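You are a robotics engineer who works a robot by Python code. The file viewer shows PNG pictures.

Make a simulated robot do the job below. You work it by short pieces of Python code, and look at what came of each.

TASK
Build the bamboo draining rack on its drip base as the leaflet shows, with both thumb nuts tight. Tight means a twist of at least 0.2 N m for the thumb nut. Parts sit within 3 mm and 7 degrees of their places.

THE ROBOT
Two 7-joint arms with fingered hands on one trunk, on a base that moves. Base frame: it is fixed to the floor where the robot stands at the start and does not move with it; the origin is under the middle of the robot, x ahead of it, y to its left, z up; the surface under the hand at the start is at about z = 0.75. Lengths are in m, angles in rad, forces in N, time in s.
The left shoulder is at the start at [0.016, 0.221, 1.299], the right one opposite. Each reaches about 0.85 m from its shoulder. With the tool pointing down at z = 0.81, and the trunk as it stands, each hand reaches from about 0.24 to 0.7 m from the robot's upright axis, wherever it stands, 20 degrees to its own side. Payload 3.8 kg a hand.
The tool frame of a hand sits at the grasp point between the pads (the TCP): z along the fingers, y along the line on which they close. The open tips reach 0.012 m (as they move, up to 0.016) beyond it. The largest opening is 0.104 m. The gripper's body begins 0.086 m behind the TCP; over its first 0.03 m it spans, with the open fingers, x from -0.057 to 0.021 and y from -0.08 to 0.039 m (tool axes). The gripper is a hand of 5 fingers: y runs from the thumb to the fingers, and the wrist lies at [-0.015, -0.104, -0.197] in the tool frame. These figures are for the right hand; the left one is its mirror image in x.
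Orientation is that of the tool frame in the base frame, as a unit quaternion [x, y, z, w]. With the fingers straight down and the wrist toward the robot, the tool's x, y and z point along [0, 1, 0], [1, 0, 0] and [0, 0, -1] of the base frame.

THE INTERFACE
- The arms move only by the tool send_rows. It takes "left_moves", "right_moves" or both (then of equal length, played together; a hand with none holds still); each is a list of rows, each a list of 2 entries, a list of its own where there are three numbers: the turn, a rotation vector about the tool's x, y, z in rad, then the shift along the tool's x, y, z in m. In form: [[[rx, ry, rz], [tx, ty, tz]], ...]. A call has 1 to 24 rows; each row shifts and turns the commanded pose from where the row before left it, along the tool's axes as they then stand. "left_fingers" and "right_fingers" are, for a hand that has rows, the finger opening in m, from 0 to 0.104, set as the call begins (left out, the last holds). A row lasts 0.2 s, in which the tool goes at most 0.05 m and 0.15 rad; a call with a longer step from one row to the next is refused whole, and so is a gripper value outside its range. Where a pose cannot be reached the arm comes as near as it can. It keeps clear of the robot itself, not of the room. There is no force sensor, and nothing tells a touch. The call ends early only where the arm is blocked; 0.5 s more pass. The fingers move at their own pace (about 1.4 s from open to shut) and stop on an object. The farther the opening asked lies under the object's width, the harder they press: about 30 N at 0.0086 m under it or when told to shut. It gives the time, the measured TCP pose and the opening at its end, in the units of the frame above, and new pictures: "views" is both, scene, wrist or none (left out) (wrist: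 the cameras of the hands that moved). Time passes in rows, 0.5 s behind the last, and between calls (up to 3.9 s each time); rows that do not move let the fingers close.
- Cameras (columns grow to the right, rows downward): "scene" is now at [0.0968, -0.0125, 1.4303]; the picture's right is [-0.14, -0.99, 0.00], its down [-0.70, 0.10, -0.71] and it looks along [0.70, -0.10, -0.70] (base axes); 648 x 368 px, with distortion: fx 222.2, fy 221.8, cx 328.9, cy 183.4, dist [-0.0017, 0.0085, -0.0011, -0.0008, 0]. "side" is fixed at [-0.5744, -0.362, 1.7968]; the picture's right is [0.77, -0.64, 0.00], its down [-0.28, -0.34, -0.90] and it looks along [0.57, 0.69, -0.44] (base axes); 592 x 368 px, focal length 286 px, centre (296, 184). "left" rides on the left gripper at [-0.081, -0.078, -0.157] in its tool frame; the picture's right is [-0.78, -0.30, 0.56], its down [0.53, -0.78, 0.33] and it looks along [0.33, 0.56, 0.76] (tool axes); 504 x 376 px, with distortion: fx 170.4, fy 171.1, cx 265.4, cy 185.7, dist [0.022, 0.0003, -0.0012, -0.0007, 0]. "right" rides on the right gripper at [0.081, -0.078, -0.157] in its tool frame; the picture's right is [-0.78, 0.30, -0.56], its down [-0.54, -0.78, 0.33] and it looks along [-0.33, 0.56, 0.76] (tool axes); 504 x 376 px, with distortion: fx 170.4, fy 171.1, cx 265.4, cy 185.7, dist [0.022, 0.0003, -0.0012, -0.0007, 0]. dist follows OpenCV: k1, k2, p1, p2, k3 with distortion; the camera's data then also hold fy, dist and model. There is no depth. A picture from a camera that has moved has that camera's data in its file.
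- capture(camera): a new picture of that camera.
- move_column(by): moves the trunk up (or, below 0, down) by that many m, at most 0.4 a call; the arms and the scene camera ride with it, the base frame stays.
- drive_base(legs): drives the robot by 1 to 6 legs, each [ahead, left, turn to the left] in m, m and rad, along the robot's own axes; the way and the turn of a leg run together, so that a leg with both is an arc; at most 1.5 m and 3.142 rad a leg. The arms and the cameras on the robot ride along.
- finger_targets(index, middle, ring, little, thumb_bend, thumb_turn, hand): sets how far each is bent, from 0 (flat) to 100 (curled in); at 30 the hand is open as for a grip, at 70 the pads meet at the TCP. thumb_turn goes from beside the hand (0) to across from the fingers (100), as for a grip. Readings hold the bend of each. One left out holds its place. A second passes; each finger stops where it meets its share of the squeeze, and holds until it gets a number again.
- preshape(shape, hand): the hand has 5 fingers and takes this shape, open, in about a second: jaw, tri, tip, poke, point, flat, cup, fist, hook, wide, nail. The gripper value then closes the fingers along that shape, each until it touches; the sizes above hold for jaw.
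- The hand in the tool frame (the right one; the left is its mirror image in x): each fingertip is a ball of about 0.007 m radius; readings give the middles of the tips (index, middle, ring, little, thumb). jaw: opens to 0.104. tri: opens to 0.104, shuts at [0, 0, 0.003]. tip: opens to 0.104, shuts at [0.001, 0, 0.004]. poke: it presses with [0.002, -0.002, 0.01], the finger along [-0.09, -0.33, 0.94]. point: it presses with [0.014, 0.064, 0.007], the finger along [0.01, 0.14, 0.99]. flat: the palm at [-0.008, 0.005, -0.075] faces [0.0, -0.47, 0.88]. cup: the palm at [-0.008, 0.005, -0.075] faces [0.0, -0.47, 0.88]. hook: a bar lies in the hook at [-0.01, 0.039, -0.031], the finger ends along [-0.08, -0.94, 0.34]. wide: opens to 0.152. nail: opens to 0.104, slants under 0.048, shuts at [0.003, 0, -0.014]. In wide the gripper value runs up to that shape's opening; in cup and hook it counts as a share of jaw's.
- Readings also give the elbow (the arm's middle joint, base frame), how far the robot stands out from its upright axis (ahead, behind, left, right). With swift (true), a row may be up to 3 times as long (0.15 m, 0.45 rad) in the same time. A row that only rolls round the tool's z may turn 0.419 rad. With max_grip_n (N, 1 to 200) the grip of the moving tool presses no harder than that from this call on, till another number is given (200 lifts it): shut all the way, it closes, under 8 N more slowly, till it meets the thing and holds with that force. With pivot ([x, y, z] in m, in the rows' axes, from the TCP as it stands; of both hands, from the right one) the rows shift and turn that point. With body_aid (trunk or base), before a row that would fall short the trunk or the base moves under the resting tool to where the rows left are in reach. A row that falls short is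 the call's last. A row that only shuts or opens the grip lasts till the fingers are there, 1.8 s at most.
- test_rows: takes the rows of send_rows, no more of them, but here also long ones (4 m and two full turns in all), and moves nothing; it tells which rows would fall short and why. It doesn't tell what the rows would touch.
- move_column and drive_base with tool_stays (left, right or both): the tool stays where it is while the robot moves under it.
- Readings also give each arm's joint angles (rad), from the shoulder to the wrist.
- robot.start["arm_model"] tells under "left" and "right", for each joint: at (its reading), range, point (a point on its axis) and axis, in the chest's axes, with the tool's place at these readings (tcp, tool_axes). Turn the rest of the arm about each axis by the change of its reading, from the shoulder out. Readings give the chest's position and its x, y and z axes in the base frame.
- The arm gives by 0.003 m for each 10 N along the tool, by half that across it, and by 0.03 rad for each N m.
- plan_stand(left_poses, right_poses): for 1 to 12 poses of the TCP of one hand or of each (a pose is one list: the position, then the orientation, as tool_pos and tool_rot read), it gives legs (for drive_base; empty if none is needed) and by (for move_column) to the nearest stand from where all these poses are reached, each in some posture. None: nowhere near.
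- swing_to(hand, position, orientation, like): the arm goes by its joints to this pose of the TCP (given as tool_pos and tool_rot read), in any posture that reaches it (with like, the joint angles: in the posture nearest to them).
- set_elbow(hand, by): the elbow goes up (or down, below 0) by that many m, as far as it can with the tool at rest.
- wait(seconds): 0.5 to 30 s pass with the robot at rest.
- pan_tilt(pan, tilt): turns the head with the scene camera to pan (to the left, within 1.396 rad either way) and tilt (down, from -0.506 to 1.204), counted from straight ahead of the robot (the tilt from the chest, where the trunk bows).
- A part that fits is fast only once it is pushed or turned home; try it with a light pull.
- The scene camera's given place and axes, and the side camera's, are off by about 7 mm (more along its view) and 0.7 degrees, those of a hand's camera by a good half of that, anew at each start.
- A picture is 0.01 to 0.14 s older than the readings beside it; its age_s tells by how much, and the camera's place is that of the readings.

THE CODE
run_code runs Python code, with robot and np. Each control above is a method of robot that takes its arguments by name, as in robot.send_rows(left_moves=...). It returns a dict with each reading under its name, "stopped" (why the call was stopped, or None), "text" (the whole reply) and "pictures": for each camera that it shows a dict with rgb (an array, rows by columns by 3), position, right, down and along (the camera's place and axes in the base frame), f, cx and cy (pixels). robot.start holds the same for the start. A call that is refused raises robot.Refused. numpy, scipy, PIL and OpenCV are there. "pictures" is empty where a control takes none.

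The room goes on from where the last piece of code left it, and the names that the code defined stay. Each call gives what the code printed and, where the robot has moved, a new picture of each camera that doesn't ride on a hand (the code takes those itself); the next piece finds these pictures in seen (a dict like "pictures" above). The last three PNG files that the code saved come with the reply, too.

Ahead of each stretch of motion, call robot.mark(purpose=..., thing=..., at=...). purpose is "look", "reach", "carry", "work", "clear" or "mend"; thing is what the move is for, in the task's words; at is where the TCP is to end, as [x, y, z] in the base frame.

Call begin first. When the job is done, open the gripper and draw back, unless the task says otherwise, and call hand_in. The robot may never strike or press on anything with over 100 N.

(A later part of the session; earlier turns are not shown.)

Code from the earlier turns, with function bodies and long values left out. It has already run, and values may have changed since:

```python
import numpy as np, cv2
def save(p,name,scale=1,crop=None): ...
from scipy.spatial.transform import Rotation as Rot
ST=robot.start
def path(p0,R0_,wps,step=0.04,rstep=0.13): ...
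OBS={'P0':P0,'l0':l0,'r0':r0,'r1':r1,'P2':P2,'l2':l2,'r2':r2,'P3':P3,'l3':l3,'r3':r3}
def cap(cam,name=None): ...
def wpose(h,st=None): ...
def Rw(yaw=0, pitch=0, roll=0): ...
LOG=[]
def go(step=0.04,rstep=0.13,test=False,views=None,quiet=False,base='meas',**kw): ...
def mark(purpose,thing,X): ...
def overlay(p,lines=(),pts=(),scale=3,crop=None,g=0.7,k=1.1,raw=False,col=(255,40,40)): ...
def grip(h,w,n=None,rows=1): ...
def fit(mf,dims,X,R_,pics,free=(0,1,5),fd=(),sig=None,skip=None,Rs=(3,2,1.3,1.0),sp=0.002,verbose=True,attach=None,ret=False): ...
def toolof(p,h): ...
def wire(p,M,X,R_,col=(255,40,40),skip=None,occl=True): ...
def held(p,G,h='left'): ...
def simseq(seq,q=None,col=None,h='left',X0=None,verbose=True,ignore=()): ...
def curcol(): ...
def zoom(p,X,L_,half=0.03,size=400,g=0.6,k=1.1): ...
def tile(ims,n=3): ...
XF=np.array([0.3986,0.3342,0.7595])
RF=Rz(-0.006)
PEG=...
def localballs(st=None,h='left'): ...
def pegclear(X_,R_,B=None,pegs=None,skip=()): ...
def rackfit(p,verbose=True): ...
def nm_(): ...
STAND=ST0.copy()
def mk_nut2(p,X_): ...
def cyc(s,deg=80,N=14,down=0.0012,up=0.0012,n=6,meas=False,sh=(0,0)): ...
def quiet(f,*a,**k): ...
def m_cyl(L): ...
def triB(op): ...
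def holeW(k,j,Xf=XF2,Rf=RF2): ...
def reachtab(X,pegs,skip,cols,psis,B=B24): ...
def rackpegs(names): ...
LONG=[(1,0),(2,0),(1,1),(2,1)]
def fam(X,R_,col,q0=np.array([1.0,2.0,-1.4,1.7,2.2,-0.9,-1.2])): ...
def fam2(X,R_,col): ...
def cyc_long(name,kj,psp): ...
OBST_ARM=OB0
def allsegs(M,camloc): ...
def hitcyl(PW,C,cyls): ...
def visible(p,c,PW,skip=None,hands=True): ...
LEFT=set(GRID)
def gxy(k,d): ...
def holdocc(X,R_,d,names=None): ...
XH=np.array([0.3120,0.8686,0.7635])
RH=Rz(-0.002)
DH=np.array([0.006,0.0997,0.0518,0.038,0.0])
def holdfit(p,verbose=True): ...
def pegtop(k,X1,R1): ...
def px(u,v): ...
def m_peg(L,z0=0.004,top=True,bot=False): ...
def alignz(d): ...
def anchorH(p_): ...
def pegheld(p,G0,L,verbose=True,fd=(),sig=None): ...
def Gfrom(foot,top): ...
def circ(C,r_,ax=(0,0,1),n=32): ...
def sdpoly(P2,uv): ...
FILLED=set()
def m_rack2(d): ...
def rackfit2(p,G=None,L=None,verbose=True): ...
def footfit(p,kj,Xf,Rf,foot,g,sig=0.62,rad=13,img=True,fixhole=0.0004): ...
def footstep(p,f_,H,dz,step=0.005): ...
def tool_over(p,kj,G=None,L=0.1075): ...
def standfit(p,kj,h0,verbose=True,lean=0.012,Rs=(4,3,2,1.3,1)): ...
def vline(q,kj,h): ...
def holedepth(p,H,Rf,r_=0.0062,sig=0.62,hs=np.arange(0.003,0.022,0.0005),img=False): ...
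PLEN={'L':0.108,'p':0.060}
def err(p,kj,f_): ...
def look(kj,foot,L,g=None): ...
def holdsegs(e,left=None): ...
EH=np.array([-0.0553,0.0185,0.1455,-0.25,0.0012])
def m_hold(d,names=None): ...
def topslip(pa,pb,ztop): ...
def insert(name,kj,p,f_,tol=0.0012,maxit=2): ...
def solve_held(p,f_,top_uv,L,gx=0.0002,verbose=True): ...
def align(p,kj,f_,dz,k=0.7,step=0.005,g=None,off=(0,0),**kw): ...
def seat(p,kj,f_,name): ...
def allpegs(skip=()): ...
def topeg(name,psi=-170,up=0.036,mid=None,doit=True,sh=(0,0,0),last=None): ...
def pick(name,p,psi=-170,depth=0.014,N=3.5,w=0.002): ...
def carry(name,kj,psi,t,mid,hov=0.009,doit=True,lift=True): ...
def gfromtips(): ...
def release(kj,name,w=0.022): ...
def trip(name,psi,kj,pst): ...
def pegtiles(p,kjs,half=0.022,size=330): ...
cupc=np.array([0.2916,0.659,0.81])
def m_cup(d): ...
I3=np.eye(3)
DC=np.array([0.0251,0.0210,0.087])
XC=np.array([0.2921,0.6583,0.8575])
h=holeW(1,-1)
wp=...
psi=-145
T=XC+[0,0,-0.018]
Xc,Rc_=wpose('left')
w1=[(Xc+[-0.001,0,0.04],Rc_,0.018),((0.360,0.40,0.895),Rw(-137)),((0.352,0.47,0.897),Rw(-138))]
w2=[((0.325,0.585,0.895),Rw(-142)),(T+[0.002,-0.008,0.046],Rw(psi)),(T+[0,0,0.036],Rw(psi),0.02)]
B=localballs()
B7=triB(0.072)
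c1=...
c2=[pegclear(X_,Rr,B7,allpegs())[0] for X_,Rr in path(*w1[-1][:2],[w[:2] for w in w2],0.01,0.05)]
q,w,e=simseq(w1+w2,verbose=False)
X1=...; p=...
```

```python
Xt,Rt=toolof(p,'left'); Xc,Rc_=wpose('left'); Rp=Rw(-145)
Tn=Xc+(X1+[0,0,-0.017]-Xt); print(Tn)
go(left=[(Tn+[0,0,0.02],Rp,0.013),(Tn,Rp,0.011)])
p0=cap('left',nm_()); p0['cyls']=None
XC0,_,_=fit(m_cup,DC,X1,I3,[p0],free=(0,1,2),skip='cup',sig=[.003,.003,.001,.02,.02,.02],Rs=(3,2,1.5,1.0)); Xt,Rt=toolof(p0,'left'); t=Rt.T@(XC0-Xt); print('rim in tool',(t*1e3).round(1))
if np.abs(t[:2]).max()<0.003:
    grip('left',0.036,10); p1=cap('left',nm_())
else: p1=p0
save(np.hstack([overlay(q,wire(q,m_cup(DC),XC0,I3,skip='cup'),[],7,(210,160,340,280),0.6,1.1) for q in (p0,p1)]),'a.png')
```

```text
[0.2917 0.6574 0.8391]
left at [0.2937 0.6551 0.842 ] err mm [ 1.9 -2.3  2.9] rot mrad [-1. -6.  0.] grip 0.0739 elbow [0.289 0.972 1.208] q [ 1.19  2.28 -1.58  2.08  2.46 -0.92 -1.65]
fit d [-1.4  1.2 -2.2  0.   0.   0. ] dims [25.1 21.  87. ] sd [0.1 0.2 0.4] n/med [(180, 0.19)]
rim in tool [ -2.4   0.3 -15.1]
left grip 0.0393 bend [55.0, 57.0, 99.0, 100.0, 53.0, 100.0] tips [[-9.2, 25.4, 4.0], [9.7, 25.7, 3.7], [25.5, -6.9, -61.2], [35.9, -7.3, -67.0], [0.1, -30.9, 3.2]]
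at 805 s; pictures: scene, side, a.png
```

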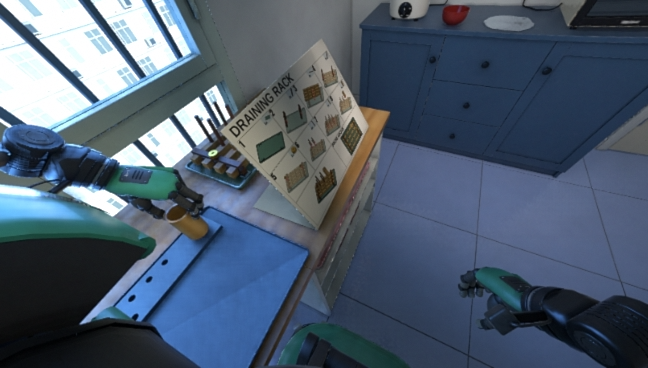

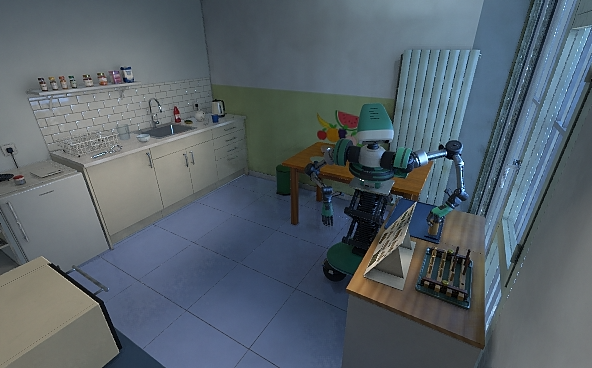

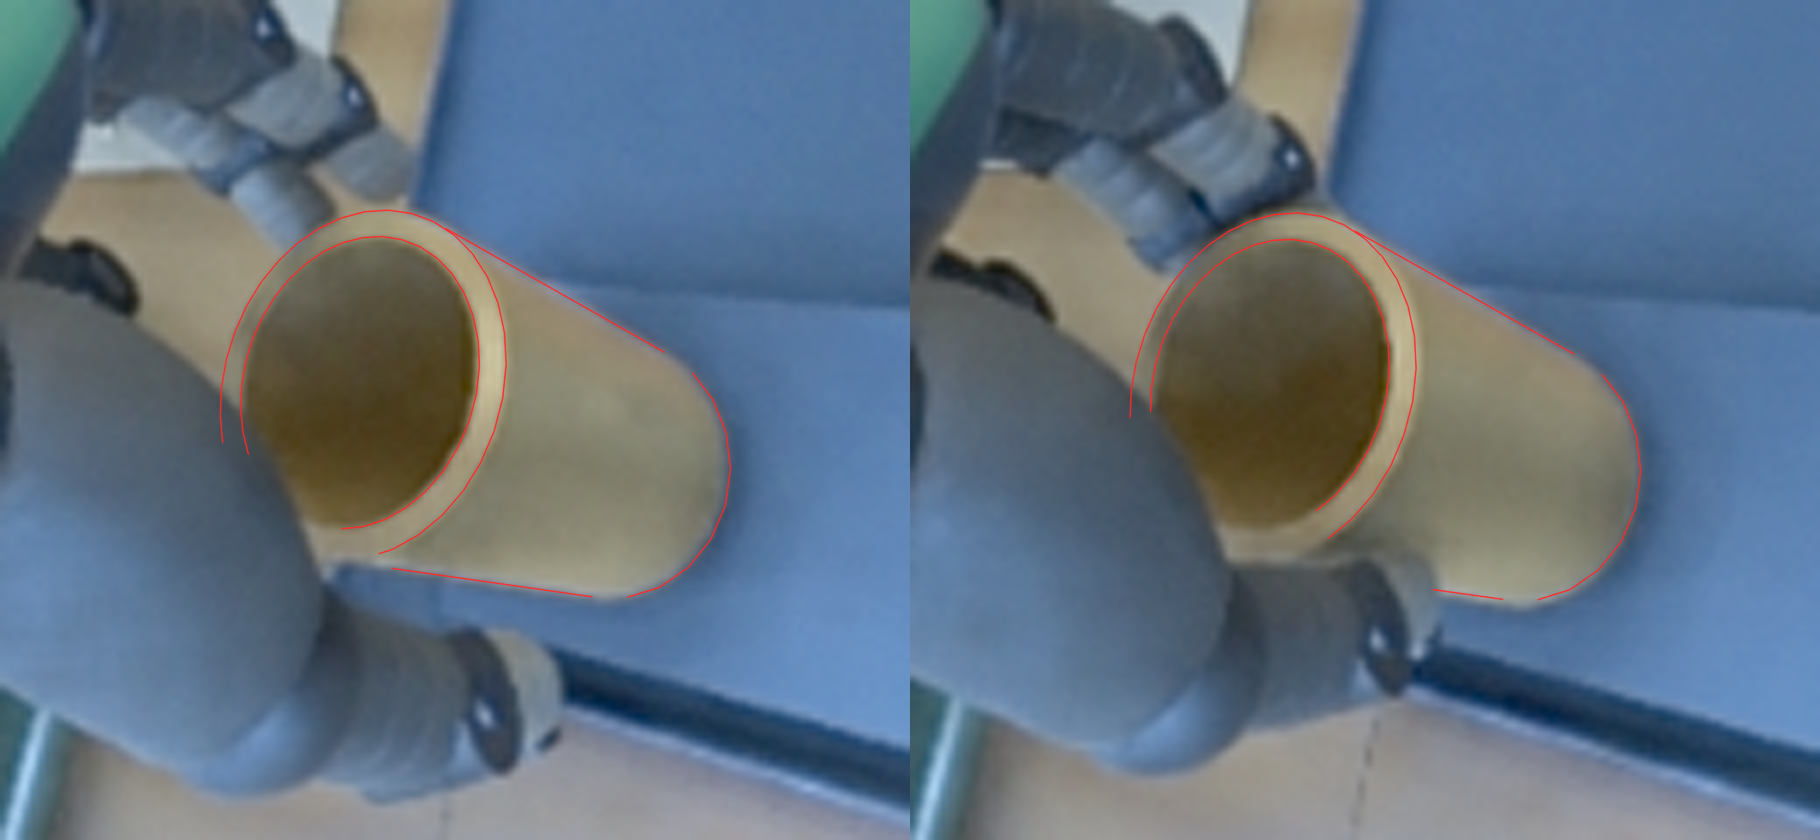

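```python
def ring(c,r_,z,n=24): a=np.linspace(0,2*np.pi,n+1); P_=np.c_[c[0]+r_*np.cos(a),c[1]+r_*np.sin(a),np.full(n+1,z)]; return np.stack([P_[:-1],P_[1:]],1)
ALLP=['L1','L2','L3','L4']+['p%d'%i for i in range(1,8)]
def m_hold2(d): return dict(segs=np.vstack([np.delete(holdsegs(EH),2,0)]+[ring(gxy(k,DH),d[0],0,16) for k in ALLP]),boxes=[],cyl=[],arcs=[])
HF=[]
for q in (p,p0,p1):
    q['cyls']=[(XC-[0,0,0.09],XC,0.028)]
    X1,R1,d=fit(m_hold2,[0.0062],XH,RH,[q],free=range(6),fd=(0,),sig=[.003,.003,.003,.006,.006,.006],Rs=(3,2,1.3,1.0),sp=0.001); HF.append((X1,R1)); q['cyls']=None
save(overlay(p0,wire(p0,m_hold2(d),*HF[1]),[],4,(200,100,504,376),0.6,1.1),'a.png')
for q,(X1,R1) in zip((p,p0),HF):
    Xn=X1+R1@RH.T@(XC-XH); Rn=R1@RH.T
    Xq,Rq,d=fit(m_cup,DC,Xn,Rn,[q],free=(0,1),fd=(0,1,2),skip='cup',Rs=(3,2,1.3,1.0),sp=0.001)
    Xt,Rt=toolof(q,'left'); print('in holder',(RH@R1.T@(Xq-X1)+XH).round(4),'in tool',(Rt.T@(Xq-Xt)*1e3).round(1),'axis',(Rt.T@Rq[:,2]).round(4))
print(XH,RH.round(4))
```

```text
fit d [ -0.1  -0.6   3.6  -0.7 -43.5  -1. ] dims [6.6] sd [ 0.1  0.1  0.5  5.  10.1  1.3  0.1] n/med [(339, 0.12)]
fit d [ -1.8   0.8  -0.2  -1.7 -22.1   1.5] dims [6.6] sd [ 0.2  0.1  0.8  5.9 15.4  1.8  0.1] n/med [(277, 0.15)]
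fit d [ -1.7   0.7   1.1  -1.1 -46.    0.4] dims [6.7] sd [ 0.2  0.1  0.7  5.6 13.   1.8  0.1] n/med [(274, 0.14)]
fit d [3.1 1.7 0.  0.  0.  0. ] dims [24.5 22.5 83.7] sd [0.1 0.4 0.1 0.3 1. ] n/med [(350, 0.45)]
in holder [0.2952 0.66   0.8574] in tool [-0.8  0.1 14.3] axis [-0.0285  0.0398 -0.9988]
fit d [2.6 1.  0.  0.  0.  0. ] dims [24.9 20.3 83.6] sd [0.1 0.1 0.1 0.1 0.5] n/med [(389, 0.39)]
in holder [0.2947 0.6593 0.8574] in tool [ -3.8  -0.1 -16.6] axis [-0.0098  0.0125 -0.9999]
[0.312  0.8686 0.7635] [[ 1.     0.002  0.   ]
 [-0.002  1.    -0.   ]
 [-0.     0.     1.   ]]
at 805 s; pictures: a.png
```

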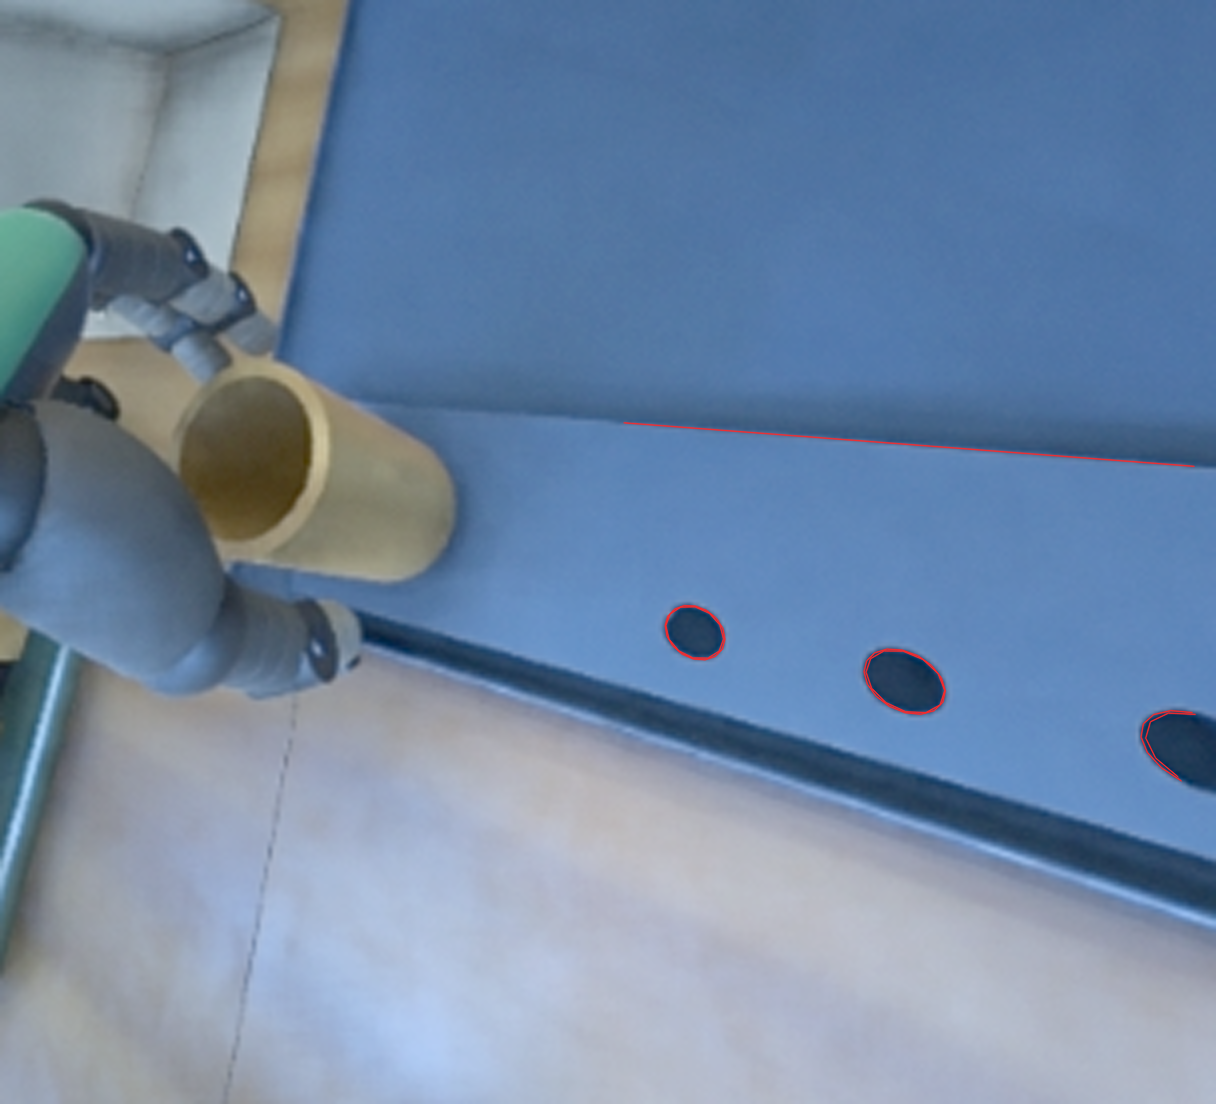

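```python
HF=[]
for q in (p,p0,p1):
    q['cyls']=[(XC-[0,0,0.09],XC,0.028)]
    X1,R1,d=fit(m_hold2,[0.0065],XH,RH,[q],free=(0,1,2,5),fd=(0,),sig=[.003,.003,.003,.006,.006,.006],Rs=(3,2,1.3,1.0),sp=0.001); HF.append((X1,R1)); q['cyls']=None
for q,(X1,R1) in zip((p,p0),HF):
  for z in (0.8555,0.8575):
    Xq,Rq,d=fit(m_cup,DC,np.r_[XC[:2],z],I3,[q],free=(0,1),fd=(0,1,2),skip='cup',Rs=(3,2,1.3,1.0),sp=0.001)
    Xt,Rt=toolof(q,'left'); print('   in holder',(RH@R1.T@(Xq-X1)+XH).round(4),'in tool',(Rt.T@(Xq-Xt)*1e3).round(1),'axis',(Rt.T@Rq[:,2]).round(4))
pp=[OBS[k] for k in ['l75','l50','l33','l76']]+[p,p0]
for q in pp: q['cyls']=None
Xq,Rq,d=fit(m_cup,DC,XC,I3,pp,free=(0,1,2),fd=(0,1,2),skip='cup',Rs=(3,2,1.5,1.0),sp=0.001); print(Xq,d)
sc=[OBS[k] for k in OBS if OBS[k]['cam']=='scene'][-1]
save(np.hstack([zoom(q,cupc,wire(q,m_cup(d),Xq,I3,skip='cup'),0.07,600) for q in (p,p0,OBS['l76'])]),'a.png')
```

```text
fit d [ 0.  -0.5  2.3  0.   0.  -1.3] dims [6.7] sd [0.1 0.1 0.3 1.4 0.1] n/med [(338, 0.16)]
fit d [-1.7  0.9 -0.8  0.   0.   0.9] dims [6.6] sd [0.2 0.1 0.4 1.5 0.1] n/med [(277, 0.16)]
fit d [-1.5  0.8 -0.5  0.   0.   0.1] dims [6.7] sd [0.2 0.1 0.4 1.5 0.1] n/med [(276, 0.17)]
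fit d [ 0.8 -2.2  0.   0.   0.   0. ] dims [25.6 21.  85.8] sd [0.  0.1 0.1 0.1 0.5] n/med [(396, 0.07)]
   in holder [0.2931 0.6565 0.8532] in tool [ 3.2  0.2 19. ] axis [-0.0029  0.0046 -1.    ]
fit d [ 0.9 -0.9  0.   0.   0.   0. ] dims [25.3 20.8 84.8] sd [0.  0.1 0.1 0.1 0.5] n/med [(394, 0.07)]
   in holder [0.2933 0.6578 0.8552] in tool [ 2.2 -0.6 17. ] axis [-0.0029  0.0046 -1.    ]
fit d [-0.5  0.4  0.   0.   0.   0. ] dims [25.3 20.7 85.1] sd [0.  0.1 0.  0.1 0.4] n/med [(389, 0.1)]
   in holder [0.2931 0.6578 0.8563] in tool [ -2.2   0.4 -14.8] axis [ 0.0043 -0.0047 -1.    ]
fit d [-0.2  1.9  0.   0.   0.   0. ] dims [24.9 20.4 83.8] sd [0.  0.1 0.  0.1 0.4] n/med [(387, 0.1)]
   in holder [0.2934 0.6594 0.8583] in tool [ -3.4  -0.7 -16.8] axis [ 0.0043 -0.0047 -1.    ]
fit d [ 0.  -0.3 -1.4  0.   0.   0. ] dims [25.4 21.  85.5] sd [0.  0.  0.  0.  0.  0.1] n/med [(242, 0.12), (174, 0.44), (452, 0.14), (55, 0.64), (396, 0.76), (374, 0.49)]
[0.2921 0.658  0.8561] [0.0254 0.021  0.0855]
at 805 s; pictures: a.png
```

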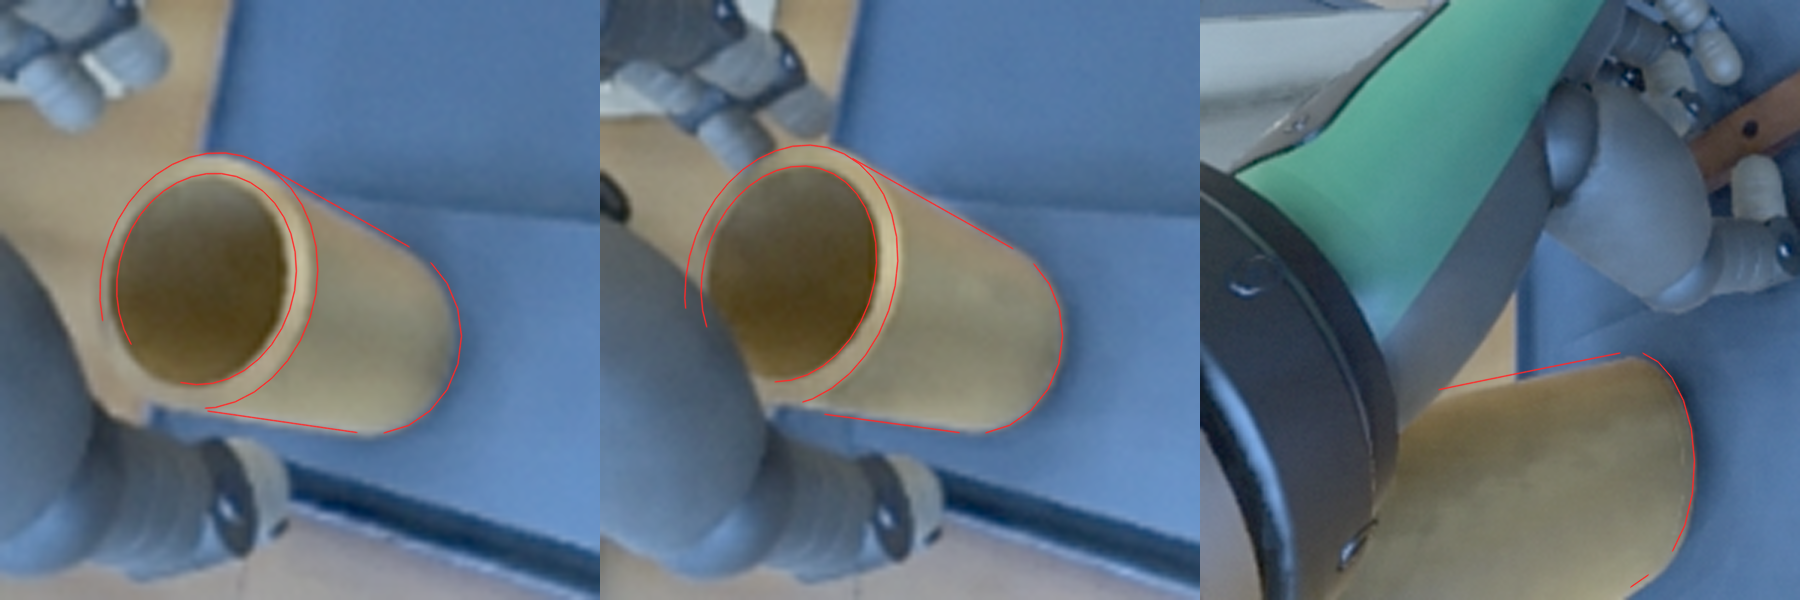

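```python
DC=np.array([0.0253,0.0207,0.0851]); LC=0.1008
def cupfit(q,G,verbose=True,sig=(.003,.003,.002,.04,.04,.04),Rs=(4,3,2,1.3,1.0),cyls=None):
    old=q.get('cyls'); q['cyls']=cyls
    X1,R1,_=fit(m_cup,DC,G[0],G[1],[q],free=(0,1,2,3,4),skip='held',sig=list(sig),Rs=Rs,sp=0.001,attach='left',verbose=verbose); q['cyls']=old
    tip=X1-R1[:,2]*LC
    if verbose: print('  rim',(X1*1e3).round(1),'tip',(tip*1e3).round(1),'tilt in tool',np.degrees(-R1[:2,2]).round(2))
    return (X1,R1),tip
Xt,Rt=toolof(p0,'left'); G0=(np.array([-0.0022,0.0004,-0.0148]),Rt.T@I3)
Ga,tipa=cupfit(p0,G0); G1,tip1=cupfit(p1,G0)
def cupballs(G):
    a=np.linspace(0,2*np.pi,16,endpoint=False); P_=[np.c_[0.0255*np.cos(a),0.0255*np.sin(a),np.full(16,z),np.full(16,0.001)] for z in (0,-0.03,-0.06,-0.088)]+[np.array([[0,0,-LC+0.004,0.006]])]
    P_=np.vstack(P_); P_[:,:3]=G[0]+P_[:,:3]@G[1].T; return P_
Xc,Rc_=wpose('left'); pf=-65; Rf_=Rw(pf); Th=h+[0,0,0.050]-Rf_@np.r_[0,-0.002,tip1[2]]; print(Th)
wp=[(Xc+[0,0,0.008],Rc_,0.008),(Xc+[0,0,0.026],Rc_,0.012),((0.305,0.635,0.90),Rw(-145),0.025),((0.335,0.56,0.935),Rw(-142),0.035),((0.356,0.43,0.952),Rw(-122),0.035),((0.368,0.31,0.954),Rw(-102),0.035),((0.385,0.27,0.954),Rw(-92),0.03),((0.425,0.255,0.954),Rw(-79),0.025),((0.46,0.258,0.948),Rw(-68),0.02),(Th,Rf_,0.015)]
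pg={k:v for k,v in allpegs().items() if k!='cup'}; B=localballs(); Bc=cupballs(G1)
pth=path(Xc,Rc_,[w[:2] for w in wp]+[(Th-[0,0,0.066],Rf_)],0.008,0.05)
print('hand',min(pegclear(X_,Rr,B,pg)[0] for X_,Rr in pth),'cup',min(pegclear(X_,Rr,Bc,pg)[0] for X_,Rr in pth))
print('open hand at the end',pegclear(Th-[0,0,0.066],Rf_,triB(0.066),pg))
q,w,e=simseq(wp+[(Th-[0,0,0.066],Rf_)],verbose=True); go(left=wp,test=True)
```

```text
fit d [-0.1  0.  -0.   1.   0.2  0. ] dims [25.3 20.7 85.1] sd [0.1 0.1 0.2 1.6 1.5] n/med [(390, 0.1)]
  rim [ -2.3   0.4 -14.8] tip [-2.7  0.8 86. ] tilt in tool [-0.23  0.21]
fit d [-0.5 -0.4  0.  12.4  4.8  0. ] dims [25.3 20.7 85.1] sd [0.1 0.2 0.3 1.8 1.5] n/med [(329, 0.09)]
  rim [ -2.7   0.  -14.8] tip [-2.6 -0.7 86. ] tilt in tool [ 0.03 -0.45]
[0.471  0.257  0.9311]
hand (27.6, '(1, 0)', 68) cup (12.6, '(2, -1)', 52)
open hand at the end [(23.8, '(1, 0)', 68), (29.1, '(2, 0)', 67), (35.8, '(2, -1)', 60)]
  [0.293 0.655 0.85 ] err 0.0002 clear 0.125 wrist-handle q [ 1.19  2.29 -1.55  2.09  2.46 -0.94 -1.63] elbow [0.29  0.973 1.209]
  [0.293 0.655 0.868] err 0.0002 clear 0.116 wrist-handle q [ 1.19  2.32 -1.51  2.1   2.48 -0.97 -1.61] elbow [0.285 0.979 1.214]
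  [0.305 0.635 0.9  ] err 0.0000 clear 0.091 wrist-handle q [ 1.18  2.29 -1.39  2.03  2.5  -1.06 -1.55] elbow [0.29  0.97  1.214]
  [0.335 0.56  0.935] err 0.0000 clear 0.074 wrist-handle q [ 1.11  2.08 -1.17  1.8   2.47 -1.14 -1.37] elbow [0.32  0.917 1.198]
  [0.356 0.43  0.952] err 0.0001 clear 0.091 wrist-handle q [ 0.96  1.72 -0.8   1.52  2.14 -1.09 -0.83] elbow [0.343 0.83  1.149]
  [0.368 0.31  0.954] err 0.0001 clear 0.111 fore-handle q [ 1.18  1.22 -0.66  1.18  1.49 -1.23 -0.4 ] elbow [0.32  0.718 1.076]
  [0.385 0.27  0.954] err 0.0001 clear 0.113 elbow-leaflet q [ 1.32  1.07 -0.71  0.98  1.3  -1.22 -0.29] elbow [0.299 0.677 1.075]
  [0.425 0.255 0.954] err 0.0000 clear 0.090 elbow-leaflet q [ 1.43  0.99 -0.75  0.78  1.14 -1.18 -0.17] elbow [0.285 0.654 1.085]
  [0.46  0.258 0.948] err 0.0001 clear 0.072 palm-window q [ 1.48  0.96 -0.78  0.67  1.04 -1.14 -0.04] elbow [0.28  0.646 1.091]
  [0.471 0.257 0.931] err 0.0000 clear 0.062 palm-window q [ 1.48  0.93 -0.79  0.6   1.02 -1.09 -0.02] elbow [0.275 0.64  1.089]
  [0.471 0.257 0.865] err 0.0001 clear 0.062 palm-window q [ 1.36  0.91 -0.78  0.55  1.06 -0.96 -0.04] elbow [0.27  0.64  1.065]
TEST 24 rows: ['every row is in reach']
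at 805 s; pictures: scene, side
```

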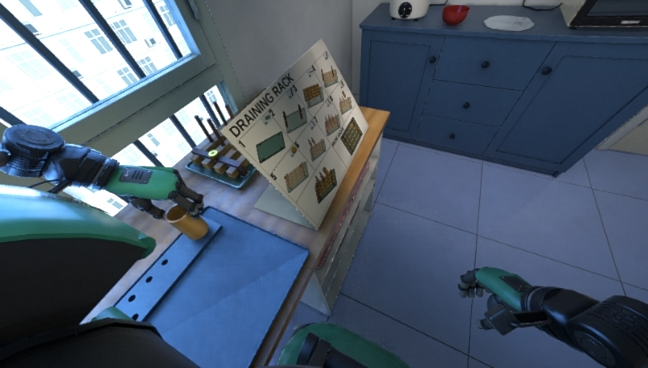

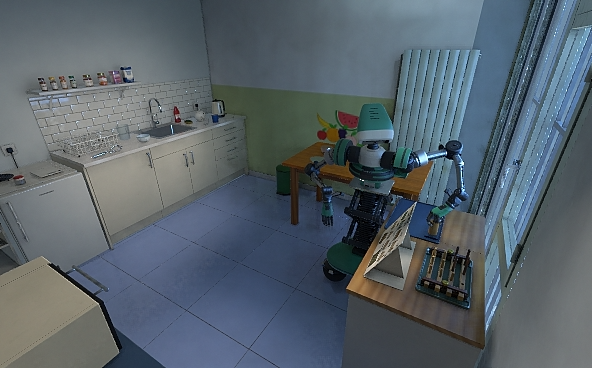

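```python
LEFT.discard('cup'); PEG.pop('cup',None)
mark('carry','cup',Th-[0,0,0.063]); go(left=wp[:3],lf=0.032,grip=10)
p2=cap('left',nm_()); G2,tip2=cupfit(p2,G1); print((np.array(ST['left_fingertips'])[[0,1,4]]*1e3).round(1).tolist())
ims=[overlay(p2,wire(p2,m_cup(DC),*held(p2,G2),skip='held'),[],7,(210,160,340,280),0.6,1.1)]
if np.linalg.norm(tip2-tip1)<0.008 and abs(G2[0][2]-G1[0][2])<0.003:
    go(left=wp[3:]); p3=cap('left',nm_()); G3,tip3=cupfit(p3,G2); print((np.array(ST['left_fingertips'])[[0,1,4]]*1e3).round(1).tolist())
    ims.append(overlay(p3,wire(p3,m_cup(DC),*held(p3,G3),skip='held'),[],7,(210,160,340,280),0.6,1.1)); save(overlay(p3,[],[],3,(0,0,504,376),0.6,1.0),'b.png')
save(np.hstack(ims),'a.png')
```

```text
left at [0.3009 0.6365 0.9021] err mm [-4.1  1.5  2.1] rot mrad [4. 3. 2.] grip 0.0394 elbow [0.289 0.971 1.211] q [ 1.19  2.3  -1.39  2.04  2.49 -1.07 -1.53]
fit d [-2.4 -0.  -0.4 11.6 28.2  0. ] dims [25.3 20.7 85.1] sd [0.1 0.2 0.3 1.8 1.6] n/med [(307, 0.1)]
  rim [ -5.1   0.  -15.1] tip [-2.2 -1.9 85.6] tilt in tool [ 1.64 -1.11]
[[-9.1, 27.1, 4.4], [8.7, 23.7, 3.3], [1.3, -29.5, 3.3]]
left at [0.4727 0.2538 0.93  ] err mm [ 1.7 -3.2 -1.1] rot mrad [ 4. -1. -8.] grip 0.0385 elbow [0.269 0.637 1.09 ] q [ 1.49  0.92 -0.78  0.55  1.01 -1.09 -0.06]
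fit d [ -0.1   0.2   1.  -10.6  -5.5   0. ] dims [25.3 20.7 85.1] sd [0.1 0.2 0.3 2.2 1.9] n/med [(302, 0.16)]
  rim [ -5.3   0.2 -14.1] tip [-2.9 -0.7 86.7] tilt in tool [ 1.33 -0.5 ]
[[-9.1, 27.1, 4.4], [8.1, 23.1, 3.7], [-0.7, -30.0, 2.4]]
at 811 s; pictures: scene, side, b.png, a.png
```

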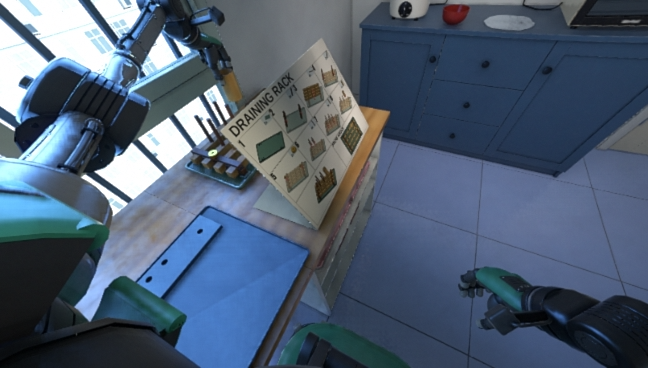

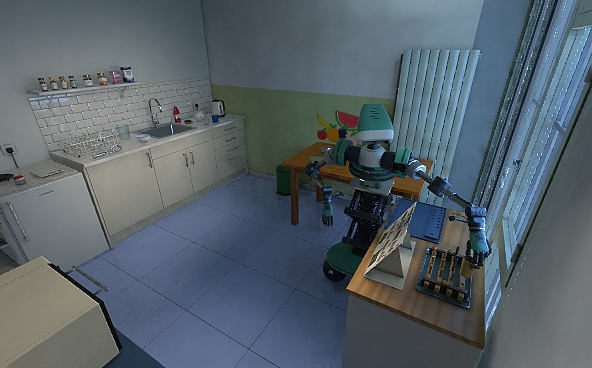

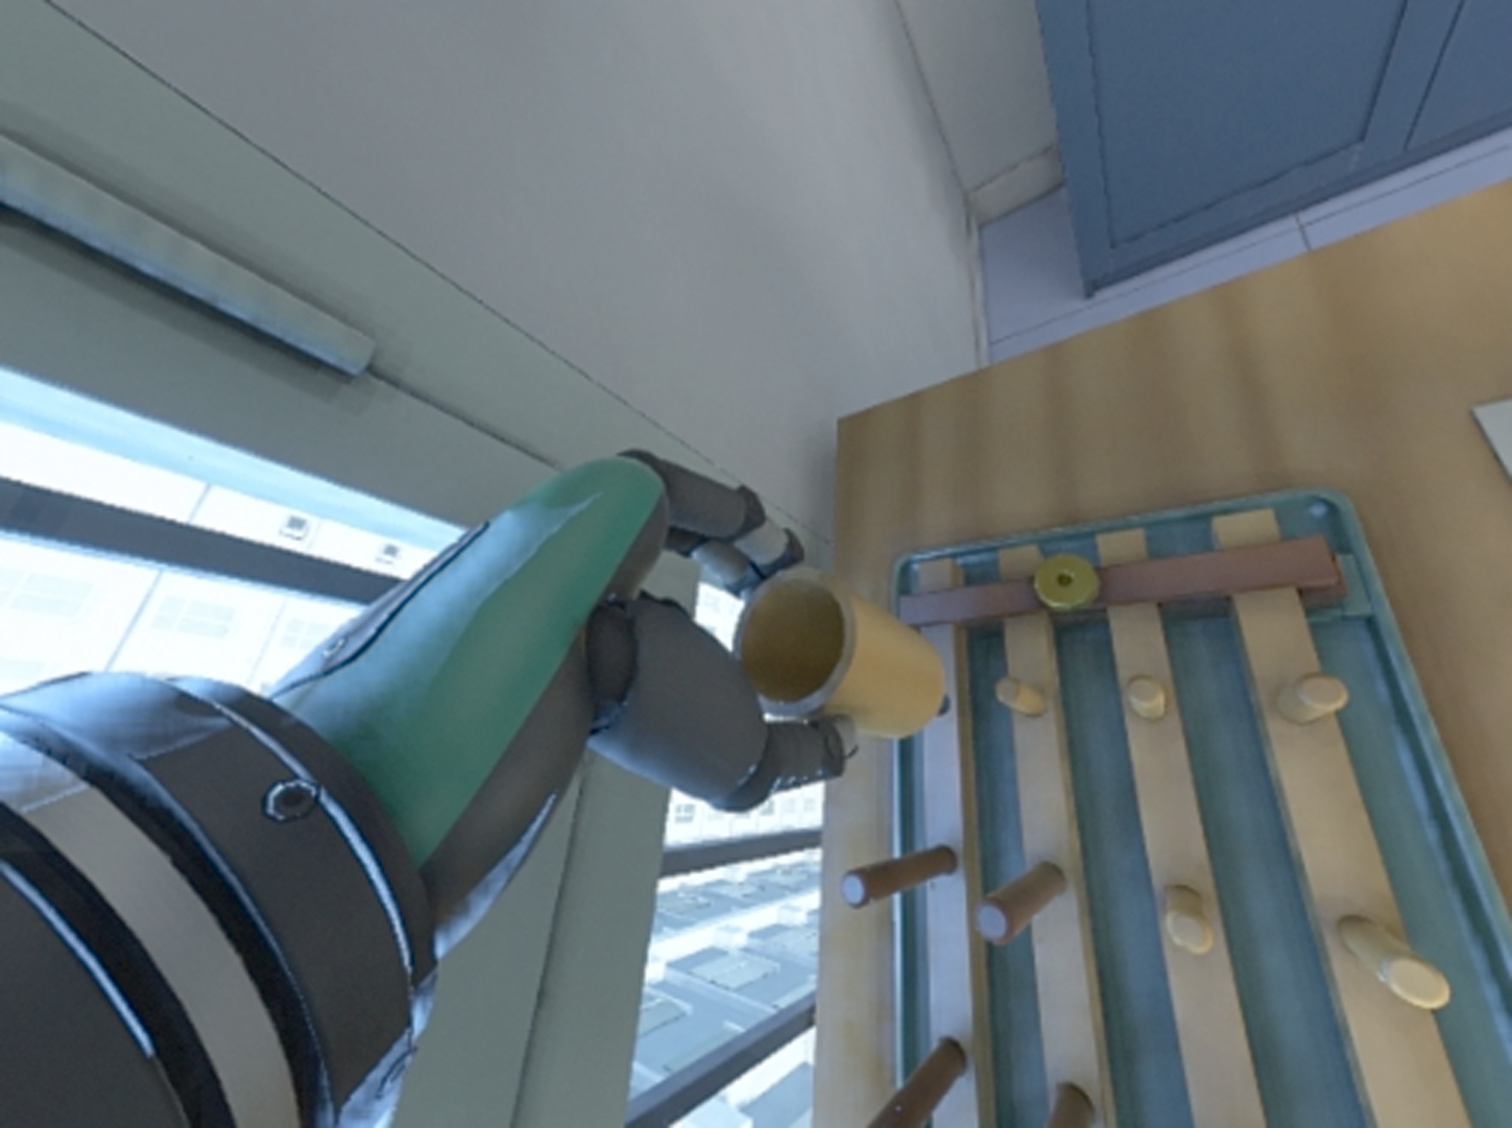

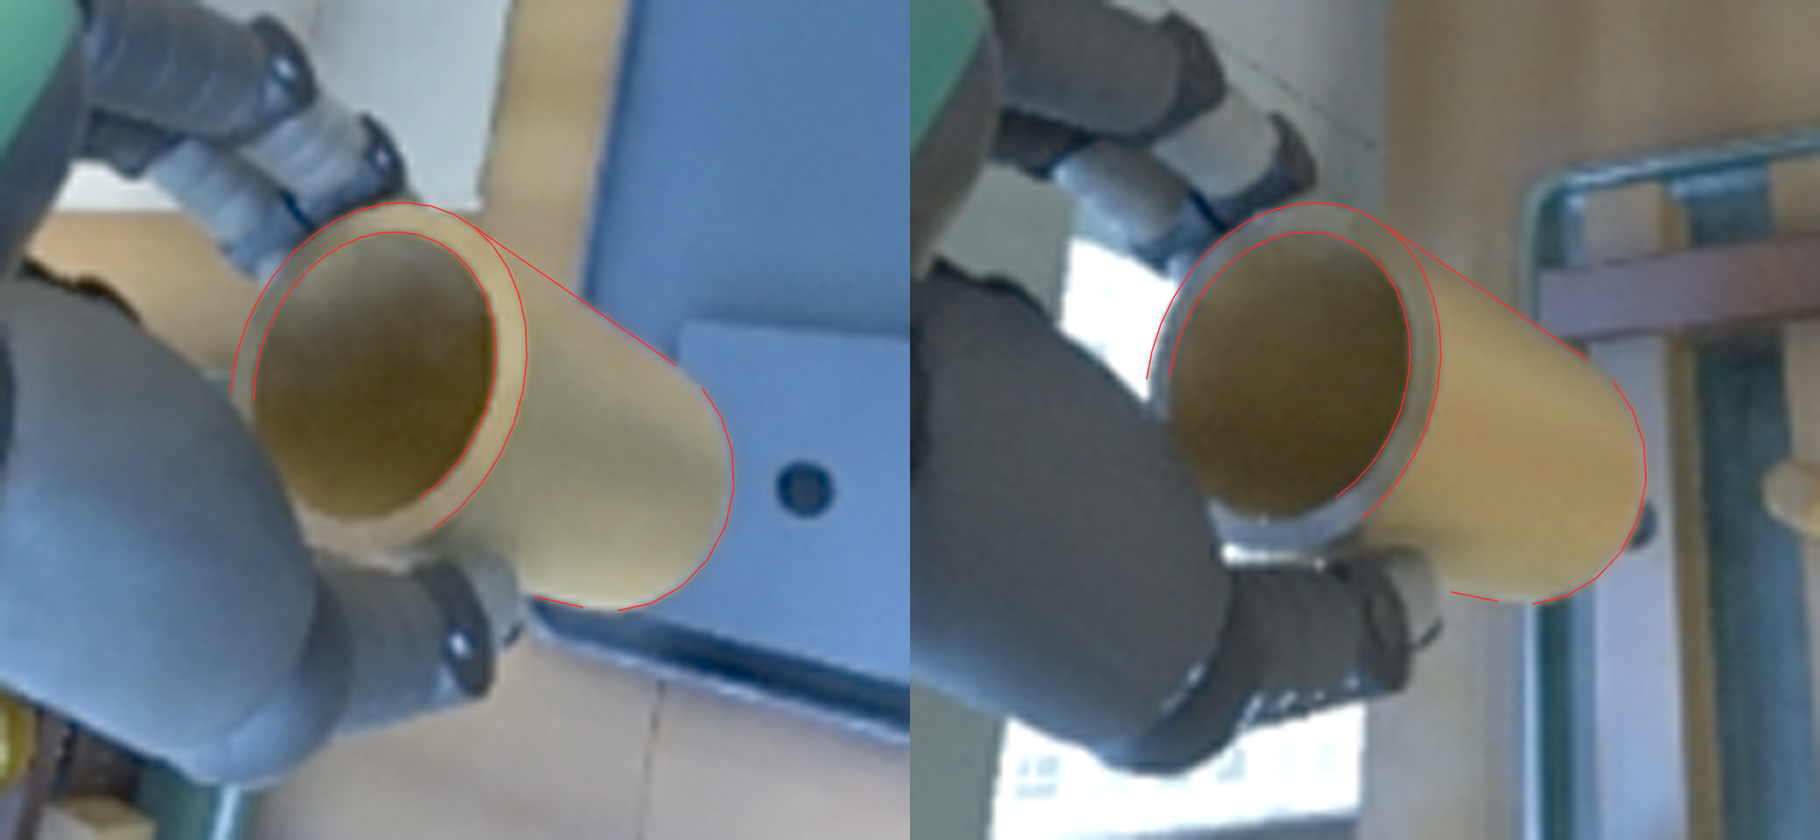

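```python
def rackfit3(q,G,verbose=True):
    q['cyls']=[(holeW(*kj),holeW(*kj)+[0,0,(PLEN['L'] if kj in LONG else PLEN['p'])-0.018],0.008) for kj in FILLED]
    Xh,Rh=held(q,G) if G is not None else (holeW(1,-1)+[0,0,0.088],I3); q['cyls'].append((Xh,Xh-Rh[:,2]*0.087,0.0275))
    X1,R1=rackfit(q,False)
    X1,R1,_=fit(m_rack2,[0.],X1,R1,[q],free=range(6),skip='rack',sig=[.003,.003,.002,.008,.008,.008],verbose=verbose,Rs=(1.6,1.2,1.0)); q['rf']=(X1,R1)
    return X1,R1
Xf,Rf=rackfit3(p3,G3); print((Xf-XF)*1e3,Rot.from_matrix(Rf@RF.T).as_rotvec()*1e3)
H0=holeW(1,-1,Xf,Rf); Xt,Rt=toolof(p3,'left'); print('tip-hole',(Rf.T@(Xt+Rt@tip3-H0)*1e3).round(1),'tilt',np.degrees((Rf.T@Rt@G3[1][:,2])[:2]).round(2))
L_=wire(p3,m_rack2([0.]),Xf,Rf,skip='rack')+[(circ(H0,0.0062),(0,255,0))]
save(np.hstack([overlay(p3,L_,[],9,(280,160,380,300),0.6,1.1),overlay(p3,[],[],9,(280,160,380,300),0.6,1.1)]),'a.png')
save(tile(pegtiles(p3,sorted(FILLED)),5),'b.png')
sc=cap('scene',nm_()); Xh,Rh=held(p3,G3)
save(np.hstack([overlay(sc,[],[],12,(205,55,265,135),0.7,1.1),overlay(sc,wire(sc,m_cup(DC),Xh,Rh,occl=False)+[(circ(Xh-Rh[:,2]*LC,0.006),(0,255,0))],[],12,(205,55,265,135),0.7,1.1)]),'c.png')
```

```text
fit d [-0.   0.   0.   0.2 -0.   0.1] dims [0.] sd [0.  0.1 0.2 2.3 1.8 0.4] n/med [(1234, 0.25)]
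[ 0.827  -0.0269 -0.3406] [ 4.8724 -4.3236 -1.4453]
tip-hole [ 0.2 -2.6 48. ] tilt [-0.92 -0.87]
at 811 s; pictures: a.png, b.png, c.png
```

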